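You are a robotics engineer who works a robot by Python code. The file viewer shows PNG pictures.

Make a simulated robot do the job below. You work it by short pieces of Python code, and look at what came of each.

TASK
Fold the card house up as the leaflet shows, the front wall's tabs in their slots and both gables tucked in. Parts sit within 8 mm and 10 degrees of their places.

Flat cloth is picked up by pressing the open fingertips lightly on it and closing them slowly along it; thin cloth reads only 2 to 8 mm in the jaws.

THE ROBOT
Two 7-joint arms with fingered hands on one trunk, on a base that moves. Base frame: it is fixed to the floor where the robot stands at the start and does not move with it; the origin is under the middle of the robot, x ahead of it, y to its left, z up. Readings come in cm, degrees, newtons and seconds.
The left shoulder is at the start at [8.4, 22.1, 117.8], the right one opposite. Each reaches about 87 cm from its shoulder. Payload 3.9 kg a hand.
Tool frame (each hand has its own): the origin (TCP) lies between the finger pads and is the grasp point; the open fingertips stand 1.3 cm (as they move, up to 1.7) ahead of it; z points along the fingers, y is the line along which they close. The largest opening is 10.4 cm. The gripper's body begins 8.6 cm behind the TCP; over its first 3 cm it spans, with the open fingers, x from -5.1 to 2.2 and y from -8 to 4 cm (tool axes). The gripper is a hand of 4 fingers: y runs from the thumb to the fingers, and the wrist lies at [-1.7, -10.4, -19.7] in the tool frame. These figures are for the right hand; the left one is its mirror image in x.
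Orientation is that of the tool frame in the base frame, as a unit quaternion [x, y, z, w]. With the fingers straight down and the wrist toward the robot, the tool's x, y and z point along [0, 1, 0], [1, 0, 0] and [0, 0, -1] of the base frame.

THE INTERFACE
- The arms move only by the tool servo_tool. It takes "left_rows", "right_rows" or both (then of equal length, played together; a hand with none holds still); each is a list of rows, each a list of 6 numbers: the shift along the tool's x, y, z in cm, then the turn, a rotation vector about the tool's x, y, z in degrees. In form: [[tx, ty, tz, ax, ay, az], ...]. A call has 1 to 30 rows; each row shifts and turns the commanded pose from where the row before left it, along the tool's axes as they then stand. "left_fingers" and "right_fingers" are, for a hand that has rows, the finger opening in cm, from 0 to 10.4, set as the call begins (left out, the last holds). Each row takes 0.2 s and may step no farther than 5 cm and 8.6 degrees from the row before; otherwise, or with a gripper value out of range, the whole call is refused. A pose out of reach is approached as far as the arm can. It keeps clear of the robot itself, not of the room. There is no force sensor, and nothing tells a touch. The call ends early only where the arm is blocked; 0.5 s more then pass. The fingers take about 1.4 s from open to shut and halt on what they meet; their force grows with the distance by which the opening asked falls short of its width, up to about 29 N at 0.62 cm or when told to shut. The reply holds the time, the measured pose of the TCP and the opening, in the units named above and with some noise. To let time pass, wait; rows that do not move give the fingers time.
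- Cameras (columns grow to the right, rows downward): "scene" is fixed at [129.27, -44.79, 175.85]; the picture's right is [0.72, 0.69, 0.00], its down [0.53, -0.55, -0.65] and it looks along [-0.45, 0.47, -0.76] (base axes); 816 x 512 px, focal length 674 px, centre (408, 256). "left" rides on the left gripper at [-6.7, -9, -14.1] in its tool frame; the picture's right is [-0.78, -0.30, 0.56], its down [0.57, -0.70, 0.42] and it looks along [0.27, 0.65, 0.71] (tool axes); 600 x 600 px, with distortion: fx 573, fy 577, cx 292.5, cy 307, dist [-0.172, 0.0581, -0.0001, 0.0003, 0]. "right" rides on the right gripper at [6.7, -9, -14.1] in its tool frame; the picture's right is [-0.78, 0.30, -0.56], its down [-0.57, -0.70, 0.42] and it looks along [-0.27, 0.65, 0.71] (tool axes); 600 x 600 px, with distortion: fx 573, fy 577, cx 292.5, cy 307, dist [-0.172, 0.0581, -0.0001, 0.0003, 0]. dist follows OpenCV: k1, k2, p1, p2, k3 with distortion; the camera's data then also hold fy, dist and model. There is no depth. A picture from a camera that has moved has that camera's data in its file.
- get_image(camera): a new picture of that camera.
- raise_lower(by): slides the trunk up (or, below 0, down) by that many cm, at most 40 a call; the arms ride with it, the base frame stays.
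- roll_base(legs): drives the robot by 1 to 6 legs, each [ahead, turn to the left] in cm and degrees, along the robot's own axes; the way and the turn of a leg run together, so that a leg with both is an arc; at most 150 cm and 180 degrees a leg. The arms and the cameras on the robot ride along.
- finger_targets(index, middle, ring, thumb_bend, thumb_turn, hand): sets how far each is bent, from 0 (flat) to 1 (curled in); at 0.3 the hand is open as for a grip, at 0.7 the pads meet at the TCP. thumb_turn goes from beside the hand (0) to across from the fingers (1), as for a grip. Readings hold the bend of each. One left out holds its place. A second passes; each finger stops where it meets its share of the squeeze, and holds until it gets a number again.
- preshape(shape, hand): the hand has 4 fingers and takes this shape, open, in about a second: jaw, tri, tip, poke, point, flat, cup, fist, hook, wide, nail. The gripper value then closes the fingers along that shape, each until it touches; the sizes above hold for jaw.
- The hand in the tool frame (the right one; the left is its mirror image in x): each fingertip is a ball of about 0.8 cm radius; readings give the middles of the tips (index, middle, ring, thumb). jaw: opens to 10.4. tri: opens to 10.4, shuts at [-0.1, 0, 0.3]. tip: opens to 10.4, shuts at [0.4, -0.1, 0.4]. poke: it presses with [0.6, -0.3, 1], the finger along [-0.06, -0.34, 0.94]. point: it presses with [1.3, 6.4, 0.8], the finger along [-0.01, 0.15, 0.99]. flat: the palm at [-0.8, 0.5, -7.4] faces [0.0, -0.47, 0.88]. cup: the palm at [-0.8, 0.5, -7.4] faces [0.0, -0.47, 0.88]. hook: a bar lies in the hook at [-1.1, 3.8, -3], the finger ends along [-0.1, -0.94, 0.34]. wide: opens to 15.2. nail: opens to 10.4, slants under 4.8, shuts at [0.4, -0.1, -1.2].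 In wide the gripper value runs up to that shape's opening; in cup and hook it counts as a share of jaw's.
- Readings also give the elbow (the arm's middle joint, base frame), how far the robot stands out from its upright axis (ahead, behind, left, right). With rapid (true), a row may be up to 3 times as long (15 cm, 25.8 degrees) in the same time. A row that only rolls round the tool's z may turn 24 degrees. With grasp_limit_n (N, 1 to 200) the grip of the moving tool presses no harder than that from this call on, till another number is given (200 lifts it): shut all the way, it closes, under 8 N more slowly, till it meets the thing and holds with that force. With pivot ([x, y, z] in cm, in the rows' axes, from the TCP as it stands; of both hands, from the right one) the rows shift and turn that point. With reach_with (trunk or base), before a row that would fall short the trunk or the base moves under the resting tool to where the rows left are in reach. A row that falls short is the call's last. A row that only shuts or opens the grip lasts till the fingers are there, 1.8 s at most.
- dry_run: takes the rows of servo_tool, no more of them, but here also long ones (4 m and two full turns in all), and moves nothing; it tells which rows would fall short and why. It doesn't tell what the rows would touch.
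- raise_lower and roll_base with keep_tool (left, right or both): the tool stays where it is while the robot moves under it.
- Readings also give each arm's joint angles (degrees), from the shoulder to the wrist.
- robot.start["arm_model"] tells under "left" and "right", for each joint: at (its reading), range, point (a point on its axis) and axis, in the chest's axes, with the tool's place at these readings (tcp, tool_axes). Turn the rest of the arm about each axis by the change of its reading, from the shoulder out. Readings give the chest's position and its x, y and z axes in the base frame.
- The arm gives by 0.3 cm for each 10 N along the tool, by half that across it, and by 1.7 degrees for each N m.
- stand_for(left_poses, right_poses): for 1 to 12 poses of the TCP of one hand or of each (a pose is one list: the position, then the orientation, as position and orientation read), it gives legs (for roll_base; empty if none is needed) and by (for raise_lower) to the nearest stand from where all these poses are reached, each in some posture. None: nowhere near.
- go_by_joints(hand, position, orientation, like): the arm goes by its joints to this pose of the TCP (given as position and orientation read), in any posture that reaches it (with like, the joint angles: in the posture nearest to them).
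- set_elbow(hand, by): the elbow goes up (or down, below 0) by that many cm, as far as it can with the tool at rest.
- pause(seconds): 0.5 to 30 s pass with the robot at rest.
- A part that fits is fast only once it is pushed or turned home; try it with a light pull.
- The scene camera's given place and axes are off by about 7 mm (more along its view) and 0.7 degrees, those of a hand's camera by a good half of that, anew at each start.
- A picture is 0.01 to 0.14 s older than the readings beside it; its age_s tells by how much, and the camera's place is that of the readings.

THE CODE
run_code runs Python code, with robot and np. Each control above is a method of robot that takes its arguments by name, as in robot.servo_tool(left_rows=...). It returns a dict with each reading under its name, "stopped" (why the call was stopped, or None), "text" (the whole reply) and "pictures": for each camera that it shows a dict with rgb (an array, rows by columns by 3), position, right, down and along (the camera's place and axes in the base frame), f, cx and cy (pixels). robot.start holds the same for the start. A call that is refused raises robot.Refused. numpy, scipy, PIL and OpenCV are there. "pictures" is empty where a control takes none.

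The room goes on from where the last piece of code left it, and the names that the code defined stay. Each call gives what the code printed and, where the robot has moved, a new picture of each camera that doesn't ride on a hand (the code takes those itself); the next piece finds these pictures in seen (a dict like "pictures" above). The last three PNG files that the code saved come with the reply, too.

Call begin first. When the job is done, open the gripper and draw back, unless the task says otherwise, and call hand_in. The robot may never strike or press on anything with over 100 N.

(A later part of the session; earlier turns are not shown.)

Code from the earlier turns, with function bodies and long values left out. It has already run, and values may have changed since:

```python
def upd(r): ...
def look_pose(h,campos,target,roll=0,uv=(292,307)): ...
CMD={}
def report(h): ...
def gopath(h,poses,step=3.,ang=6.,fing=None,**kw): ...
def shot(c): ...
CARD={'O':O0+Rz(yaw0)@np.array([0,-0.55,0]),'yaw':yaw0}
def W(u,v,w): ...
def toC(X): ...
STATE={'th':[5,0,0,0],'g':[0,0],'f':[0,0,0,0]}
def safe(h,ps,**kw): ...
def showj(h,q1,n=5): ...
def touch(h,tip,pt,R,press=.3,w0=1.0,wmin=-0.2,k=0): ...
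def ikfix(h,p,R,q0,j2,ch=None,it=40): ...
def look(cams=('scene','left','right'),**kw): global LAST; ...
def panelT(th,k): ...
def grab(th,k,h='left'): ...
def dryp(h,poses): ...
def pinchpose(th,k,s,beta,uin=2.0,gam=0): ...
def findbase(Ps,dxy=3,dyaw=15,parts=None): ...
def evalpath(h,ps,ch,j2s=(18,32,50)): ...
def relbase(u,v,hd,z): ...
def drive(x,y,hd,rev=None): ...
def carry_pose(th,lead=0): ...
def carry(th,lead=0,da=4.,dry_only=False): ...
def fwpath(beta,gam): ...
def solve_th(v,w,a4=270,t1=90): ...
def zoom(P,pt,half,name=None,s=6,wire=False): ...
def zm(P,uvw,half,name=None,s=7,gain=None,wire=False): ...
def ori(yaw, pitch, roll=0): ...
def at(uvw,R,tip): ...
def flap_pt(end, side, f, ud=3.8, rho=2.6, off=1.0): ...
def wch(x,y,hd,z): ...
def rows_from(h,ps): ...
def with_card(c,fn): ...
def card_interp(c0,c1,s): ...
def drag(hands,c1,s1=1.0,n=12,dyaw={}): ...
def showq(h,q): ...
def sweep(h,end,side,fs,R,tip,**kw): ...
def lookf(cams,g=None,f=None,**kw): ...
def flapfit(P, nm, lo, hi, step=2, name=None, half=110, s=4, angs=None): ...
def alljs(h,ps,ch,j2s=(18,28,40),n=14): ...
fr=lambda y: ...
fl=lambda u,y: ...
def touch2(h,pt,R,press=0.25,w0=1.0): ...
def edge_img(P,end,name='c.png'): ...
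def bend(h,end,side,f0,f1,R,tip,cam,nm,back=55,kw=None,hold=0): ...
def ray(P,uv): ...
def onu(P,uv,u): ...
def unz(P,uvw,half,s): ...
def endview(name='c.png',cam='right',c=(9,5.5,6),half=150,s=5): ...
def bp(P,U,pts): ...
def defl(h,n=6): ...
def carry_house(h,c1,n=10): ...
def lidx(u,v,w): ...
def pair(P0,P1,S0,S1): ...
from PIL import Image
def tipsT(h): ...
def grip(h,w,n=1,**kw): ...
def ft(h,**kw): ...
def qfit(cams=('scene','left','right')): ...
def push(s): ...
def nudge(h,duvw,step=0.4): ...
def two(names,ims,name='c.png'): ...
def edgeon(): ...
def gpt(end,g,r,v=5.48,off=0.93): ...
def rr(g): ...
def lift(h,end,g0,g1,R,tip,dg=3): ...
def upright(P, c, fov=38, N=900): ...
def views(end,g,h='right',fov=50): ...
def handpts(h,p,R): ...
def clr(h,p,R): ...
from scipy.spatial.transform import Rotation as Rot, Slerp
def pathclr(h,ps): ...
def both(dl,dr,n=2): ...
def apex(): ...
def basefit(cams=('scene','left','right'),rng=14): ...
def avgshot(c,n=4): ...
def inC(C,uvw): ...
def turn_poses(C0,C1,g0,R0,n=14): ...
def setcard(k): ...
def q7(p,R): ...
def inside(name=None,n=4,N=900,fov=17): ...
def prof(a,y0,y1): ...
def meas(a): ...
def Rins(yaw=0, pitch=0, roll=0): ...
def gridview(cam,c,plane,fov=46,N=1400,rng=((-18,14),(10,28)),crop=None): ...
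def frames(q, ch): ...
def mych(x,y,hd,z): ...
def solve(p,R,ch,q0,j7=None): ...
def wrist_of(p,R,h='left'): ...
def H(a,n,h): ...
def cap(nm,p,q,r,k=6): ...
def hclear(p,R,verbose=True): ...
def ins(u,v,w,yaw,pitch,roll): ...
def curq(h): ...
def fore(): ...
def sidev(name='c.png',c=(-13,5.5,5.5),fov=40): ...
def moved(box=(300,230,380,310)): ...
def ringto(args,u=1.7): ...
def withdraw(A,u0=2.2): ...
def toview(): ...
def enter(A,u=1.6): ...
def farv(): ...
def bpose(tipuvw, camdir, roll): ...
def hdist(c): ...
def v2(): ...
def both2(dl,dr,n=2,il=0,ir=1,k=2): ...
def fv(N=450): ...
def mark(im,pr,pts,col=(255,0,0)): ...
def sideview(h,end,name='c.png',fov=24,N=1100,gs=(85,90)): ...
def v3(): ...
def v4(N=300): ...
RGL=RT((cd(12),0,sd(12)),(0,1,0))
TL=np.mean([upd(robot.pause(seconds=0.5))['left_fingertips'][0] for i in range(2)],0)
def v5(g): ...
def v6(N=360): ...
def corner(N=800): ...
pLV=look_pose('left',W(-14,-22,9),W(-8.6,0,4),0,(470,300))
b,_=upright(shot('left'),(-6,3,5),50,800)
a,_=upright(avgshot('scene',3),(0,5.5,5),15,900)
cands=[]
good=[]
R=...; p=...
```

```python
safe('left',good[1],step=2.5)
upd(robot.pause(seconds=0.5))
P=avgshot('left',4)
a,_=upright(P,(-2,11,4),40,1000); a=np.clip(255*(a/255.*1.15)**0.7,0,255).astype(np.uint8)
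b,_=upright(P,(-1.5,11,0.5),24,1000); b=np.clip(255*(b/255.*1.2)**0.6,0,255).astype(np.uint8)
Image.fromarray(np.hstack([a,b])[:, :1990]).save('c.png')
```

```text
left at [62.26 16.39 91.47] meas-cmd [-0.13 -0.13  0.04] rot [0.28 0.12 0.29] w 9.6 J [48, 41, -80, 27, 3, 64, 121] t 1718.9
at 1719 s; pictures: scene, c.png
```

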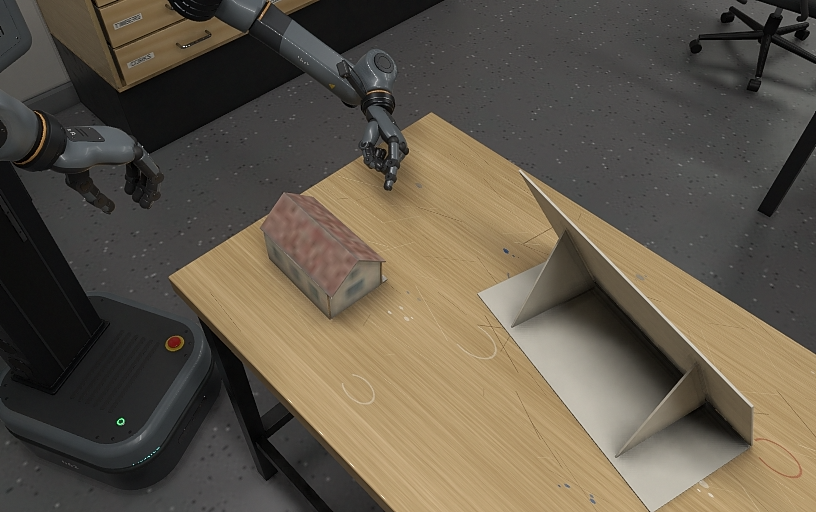

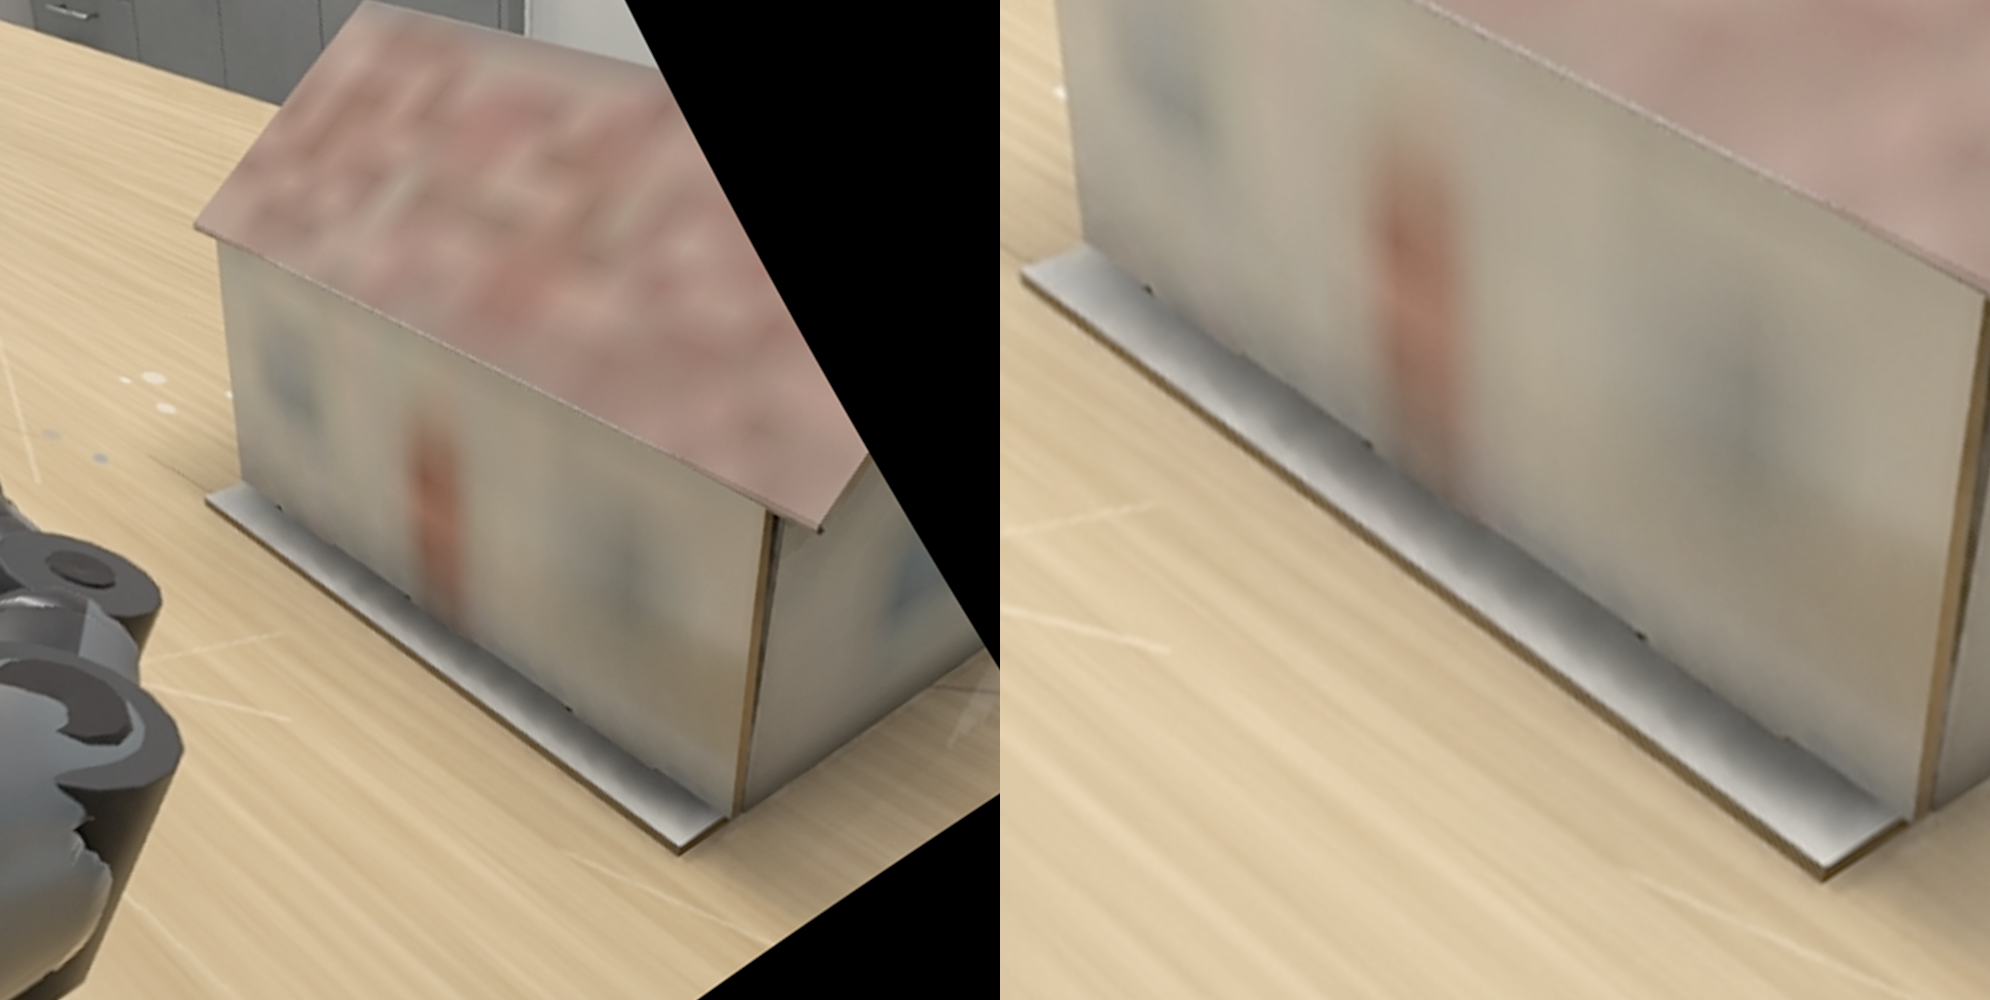

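```python
Sa=avgshot('scene',3)
p,R=CMD['left']
safe('left',[(p+np.array([0,0,10.]),R),(np.array([46,14,108.]),R)],step=3)
r=robot.preshape(shape='jaw',hand='left'); upd(r)
grip('left',10.4,n=2); grip('right',10.4,n=2)
upd(robot.pause(seconds=30))
Sb=avgshot('scene',3)
a,_=upright(Sa,(0,5.5,5),14,800); b,_=upright(Sb,(0,5.5,5),14,800)
Image.fromarray(np.hstack([a,b])).save('c.png')
S0=Sa['rgb'].astype(float); moved((262,190,392,322))
L=avgshot('left',3)
c,_=upright(L,(-8.6,5.5,5),34,900); Image.fromarray(np.clip(255*(c/255.*1.2)**0.7,0,255).astype(np.uint8)).save('b.png')
S1=robot.start['pictures']['scene']['rgb']
Image.fromarray(np.hstack([S1,Sb['rgb']])).save('a.png')
report('left');report('right')
```

```text
left at [ 46.05  13.85 108.23] meas-cmd [ 0.05 -0.15  0.23] rot [0.24 0.07 0.22] w 9.6 J [28, 97, -61, 101, 7, 46, 122] t 1721.9
scene shift px [0.52 0.49]
left at [ 46.07  13.88 108.2 ] meas-cmd [ 0.07 -0.12  0.2 ] rot [0.24 0.07 0.22] w 10.4 J [28, 97, -61, 101, 7, 47, 122] t 1759.1
right at [ 60.1  -24.17 113.82] meas-cmd [ 0.1  -0.17 -0.18] rot [-0.11  0.   -0.3 ] w 9.66 J [73, 91, -63, 133, 106, -49, -6] t 1759.1
at 1762 s; pictures: scene, c.png, b.png, a.png
```

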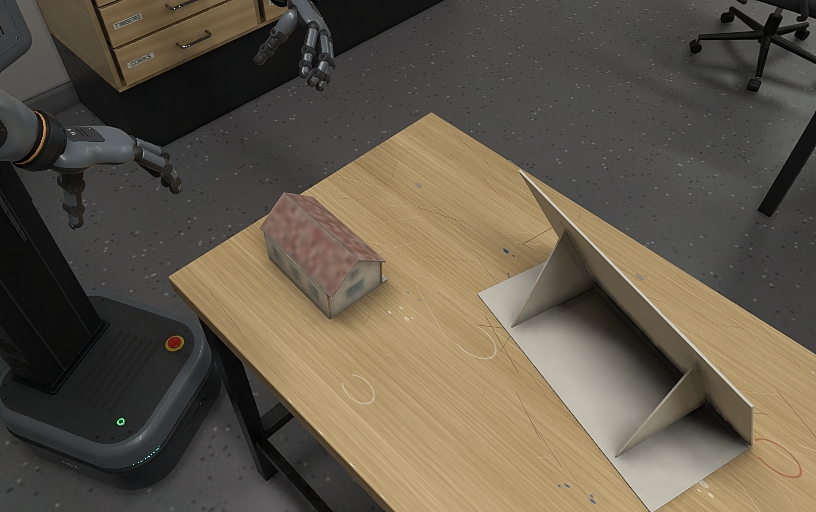

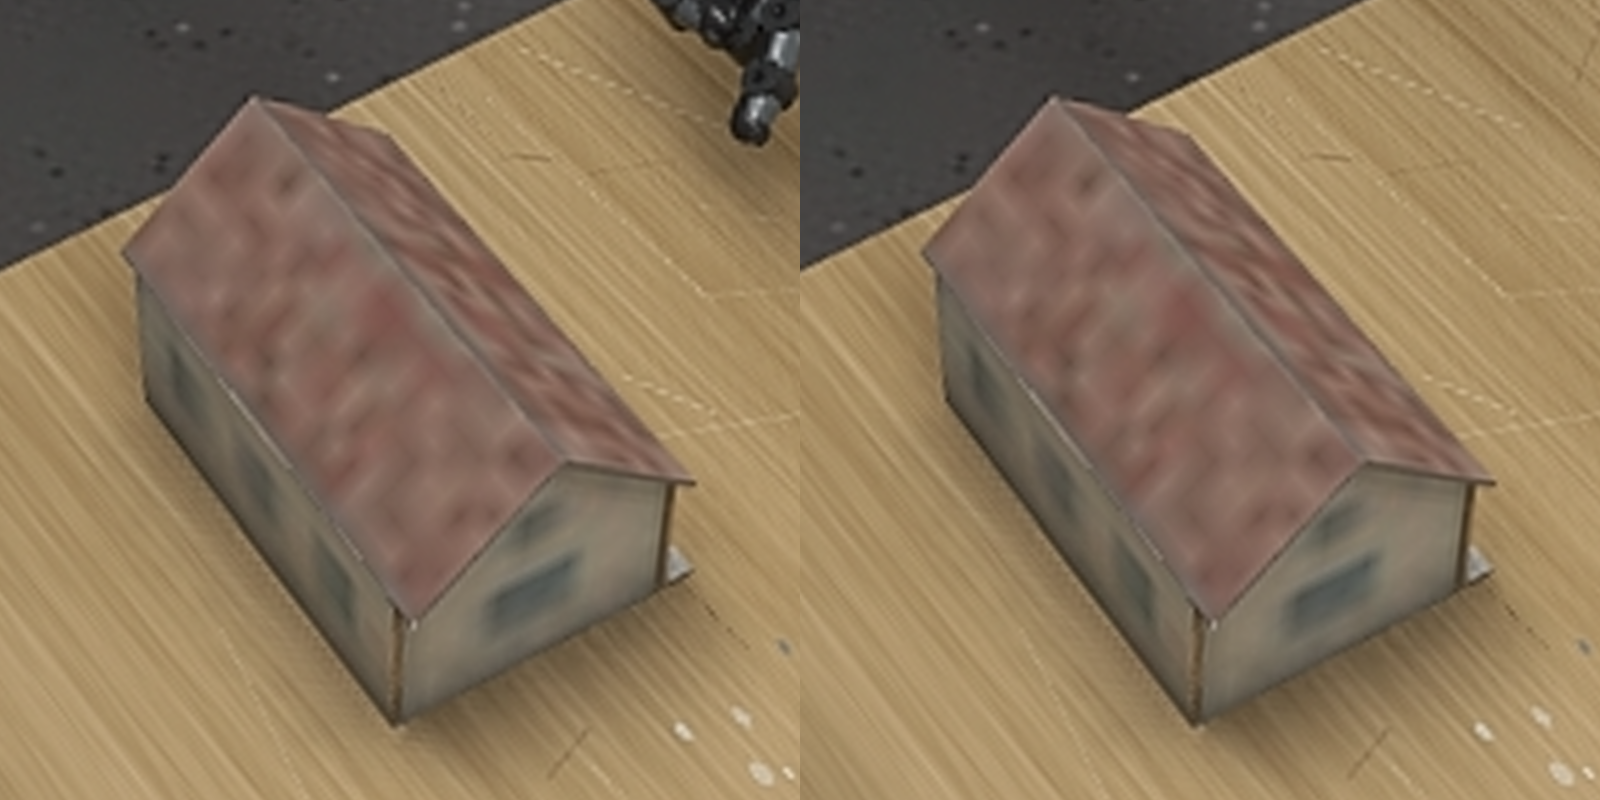

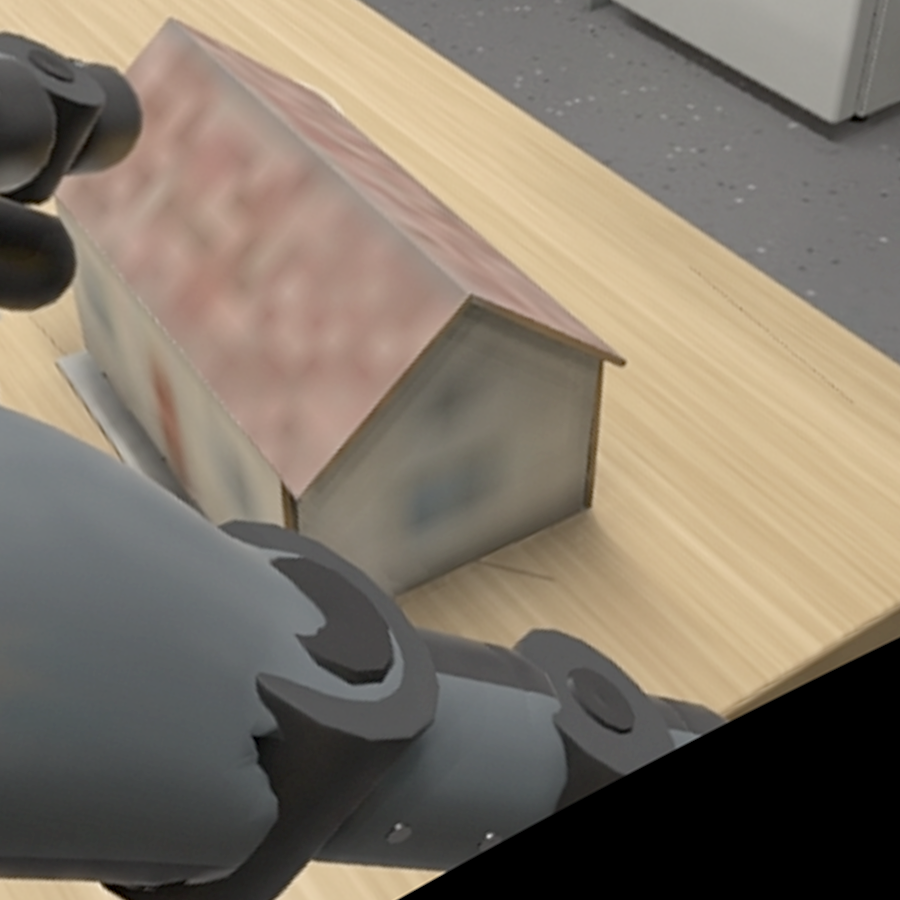

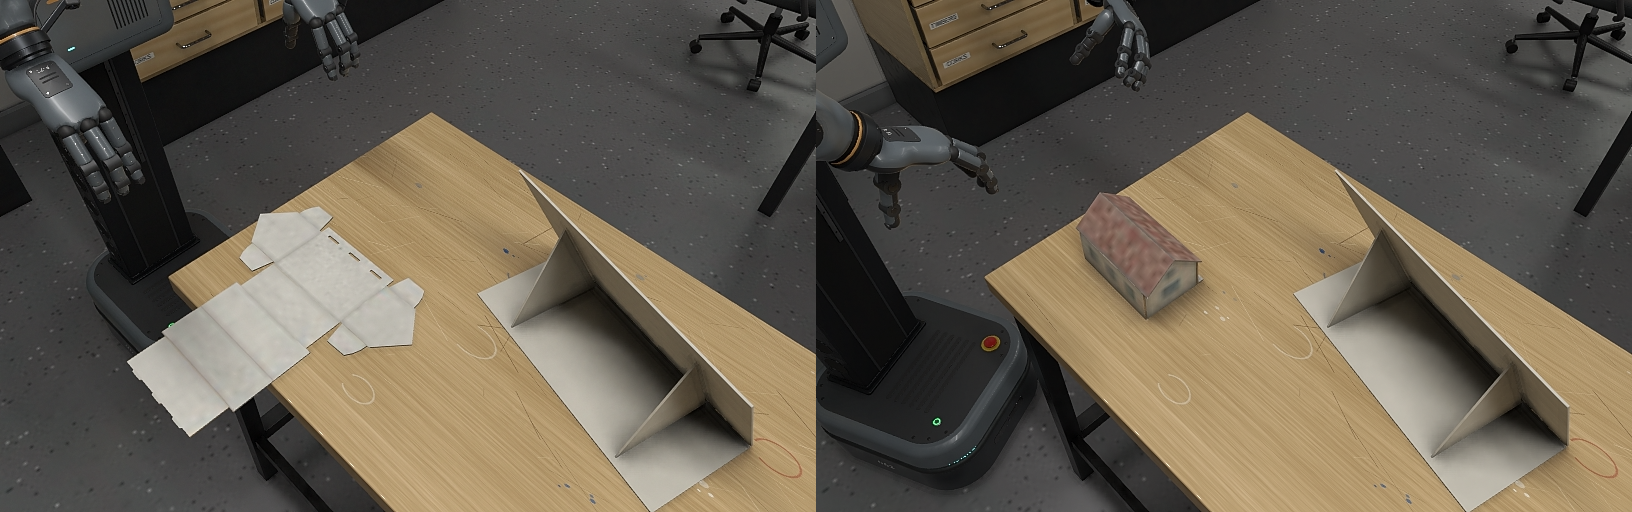

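Request:
hand_in()

```text
Handed in.
```

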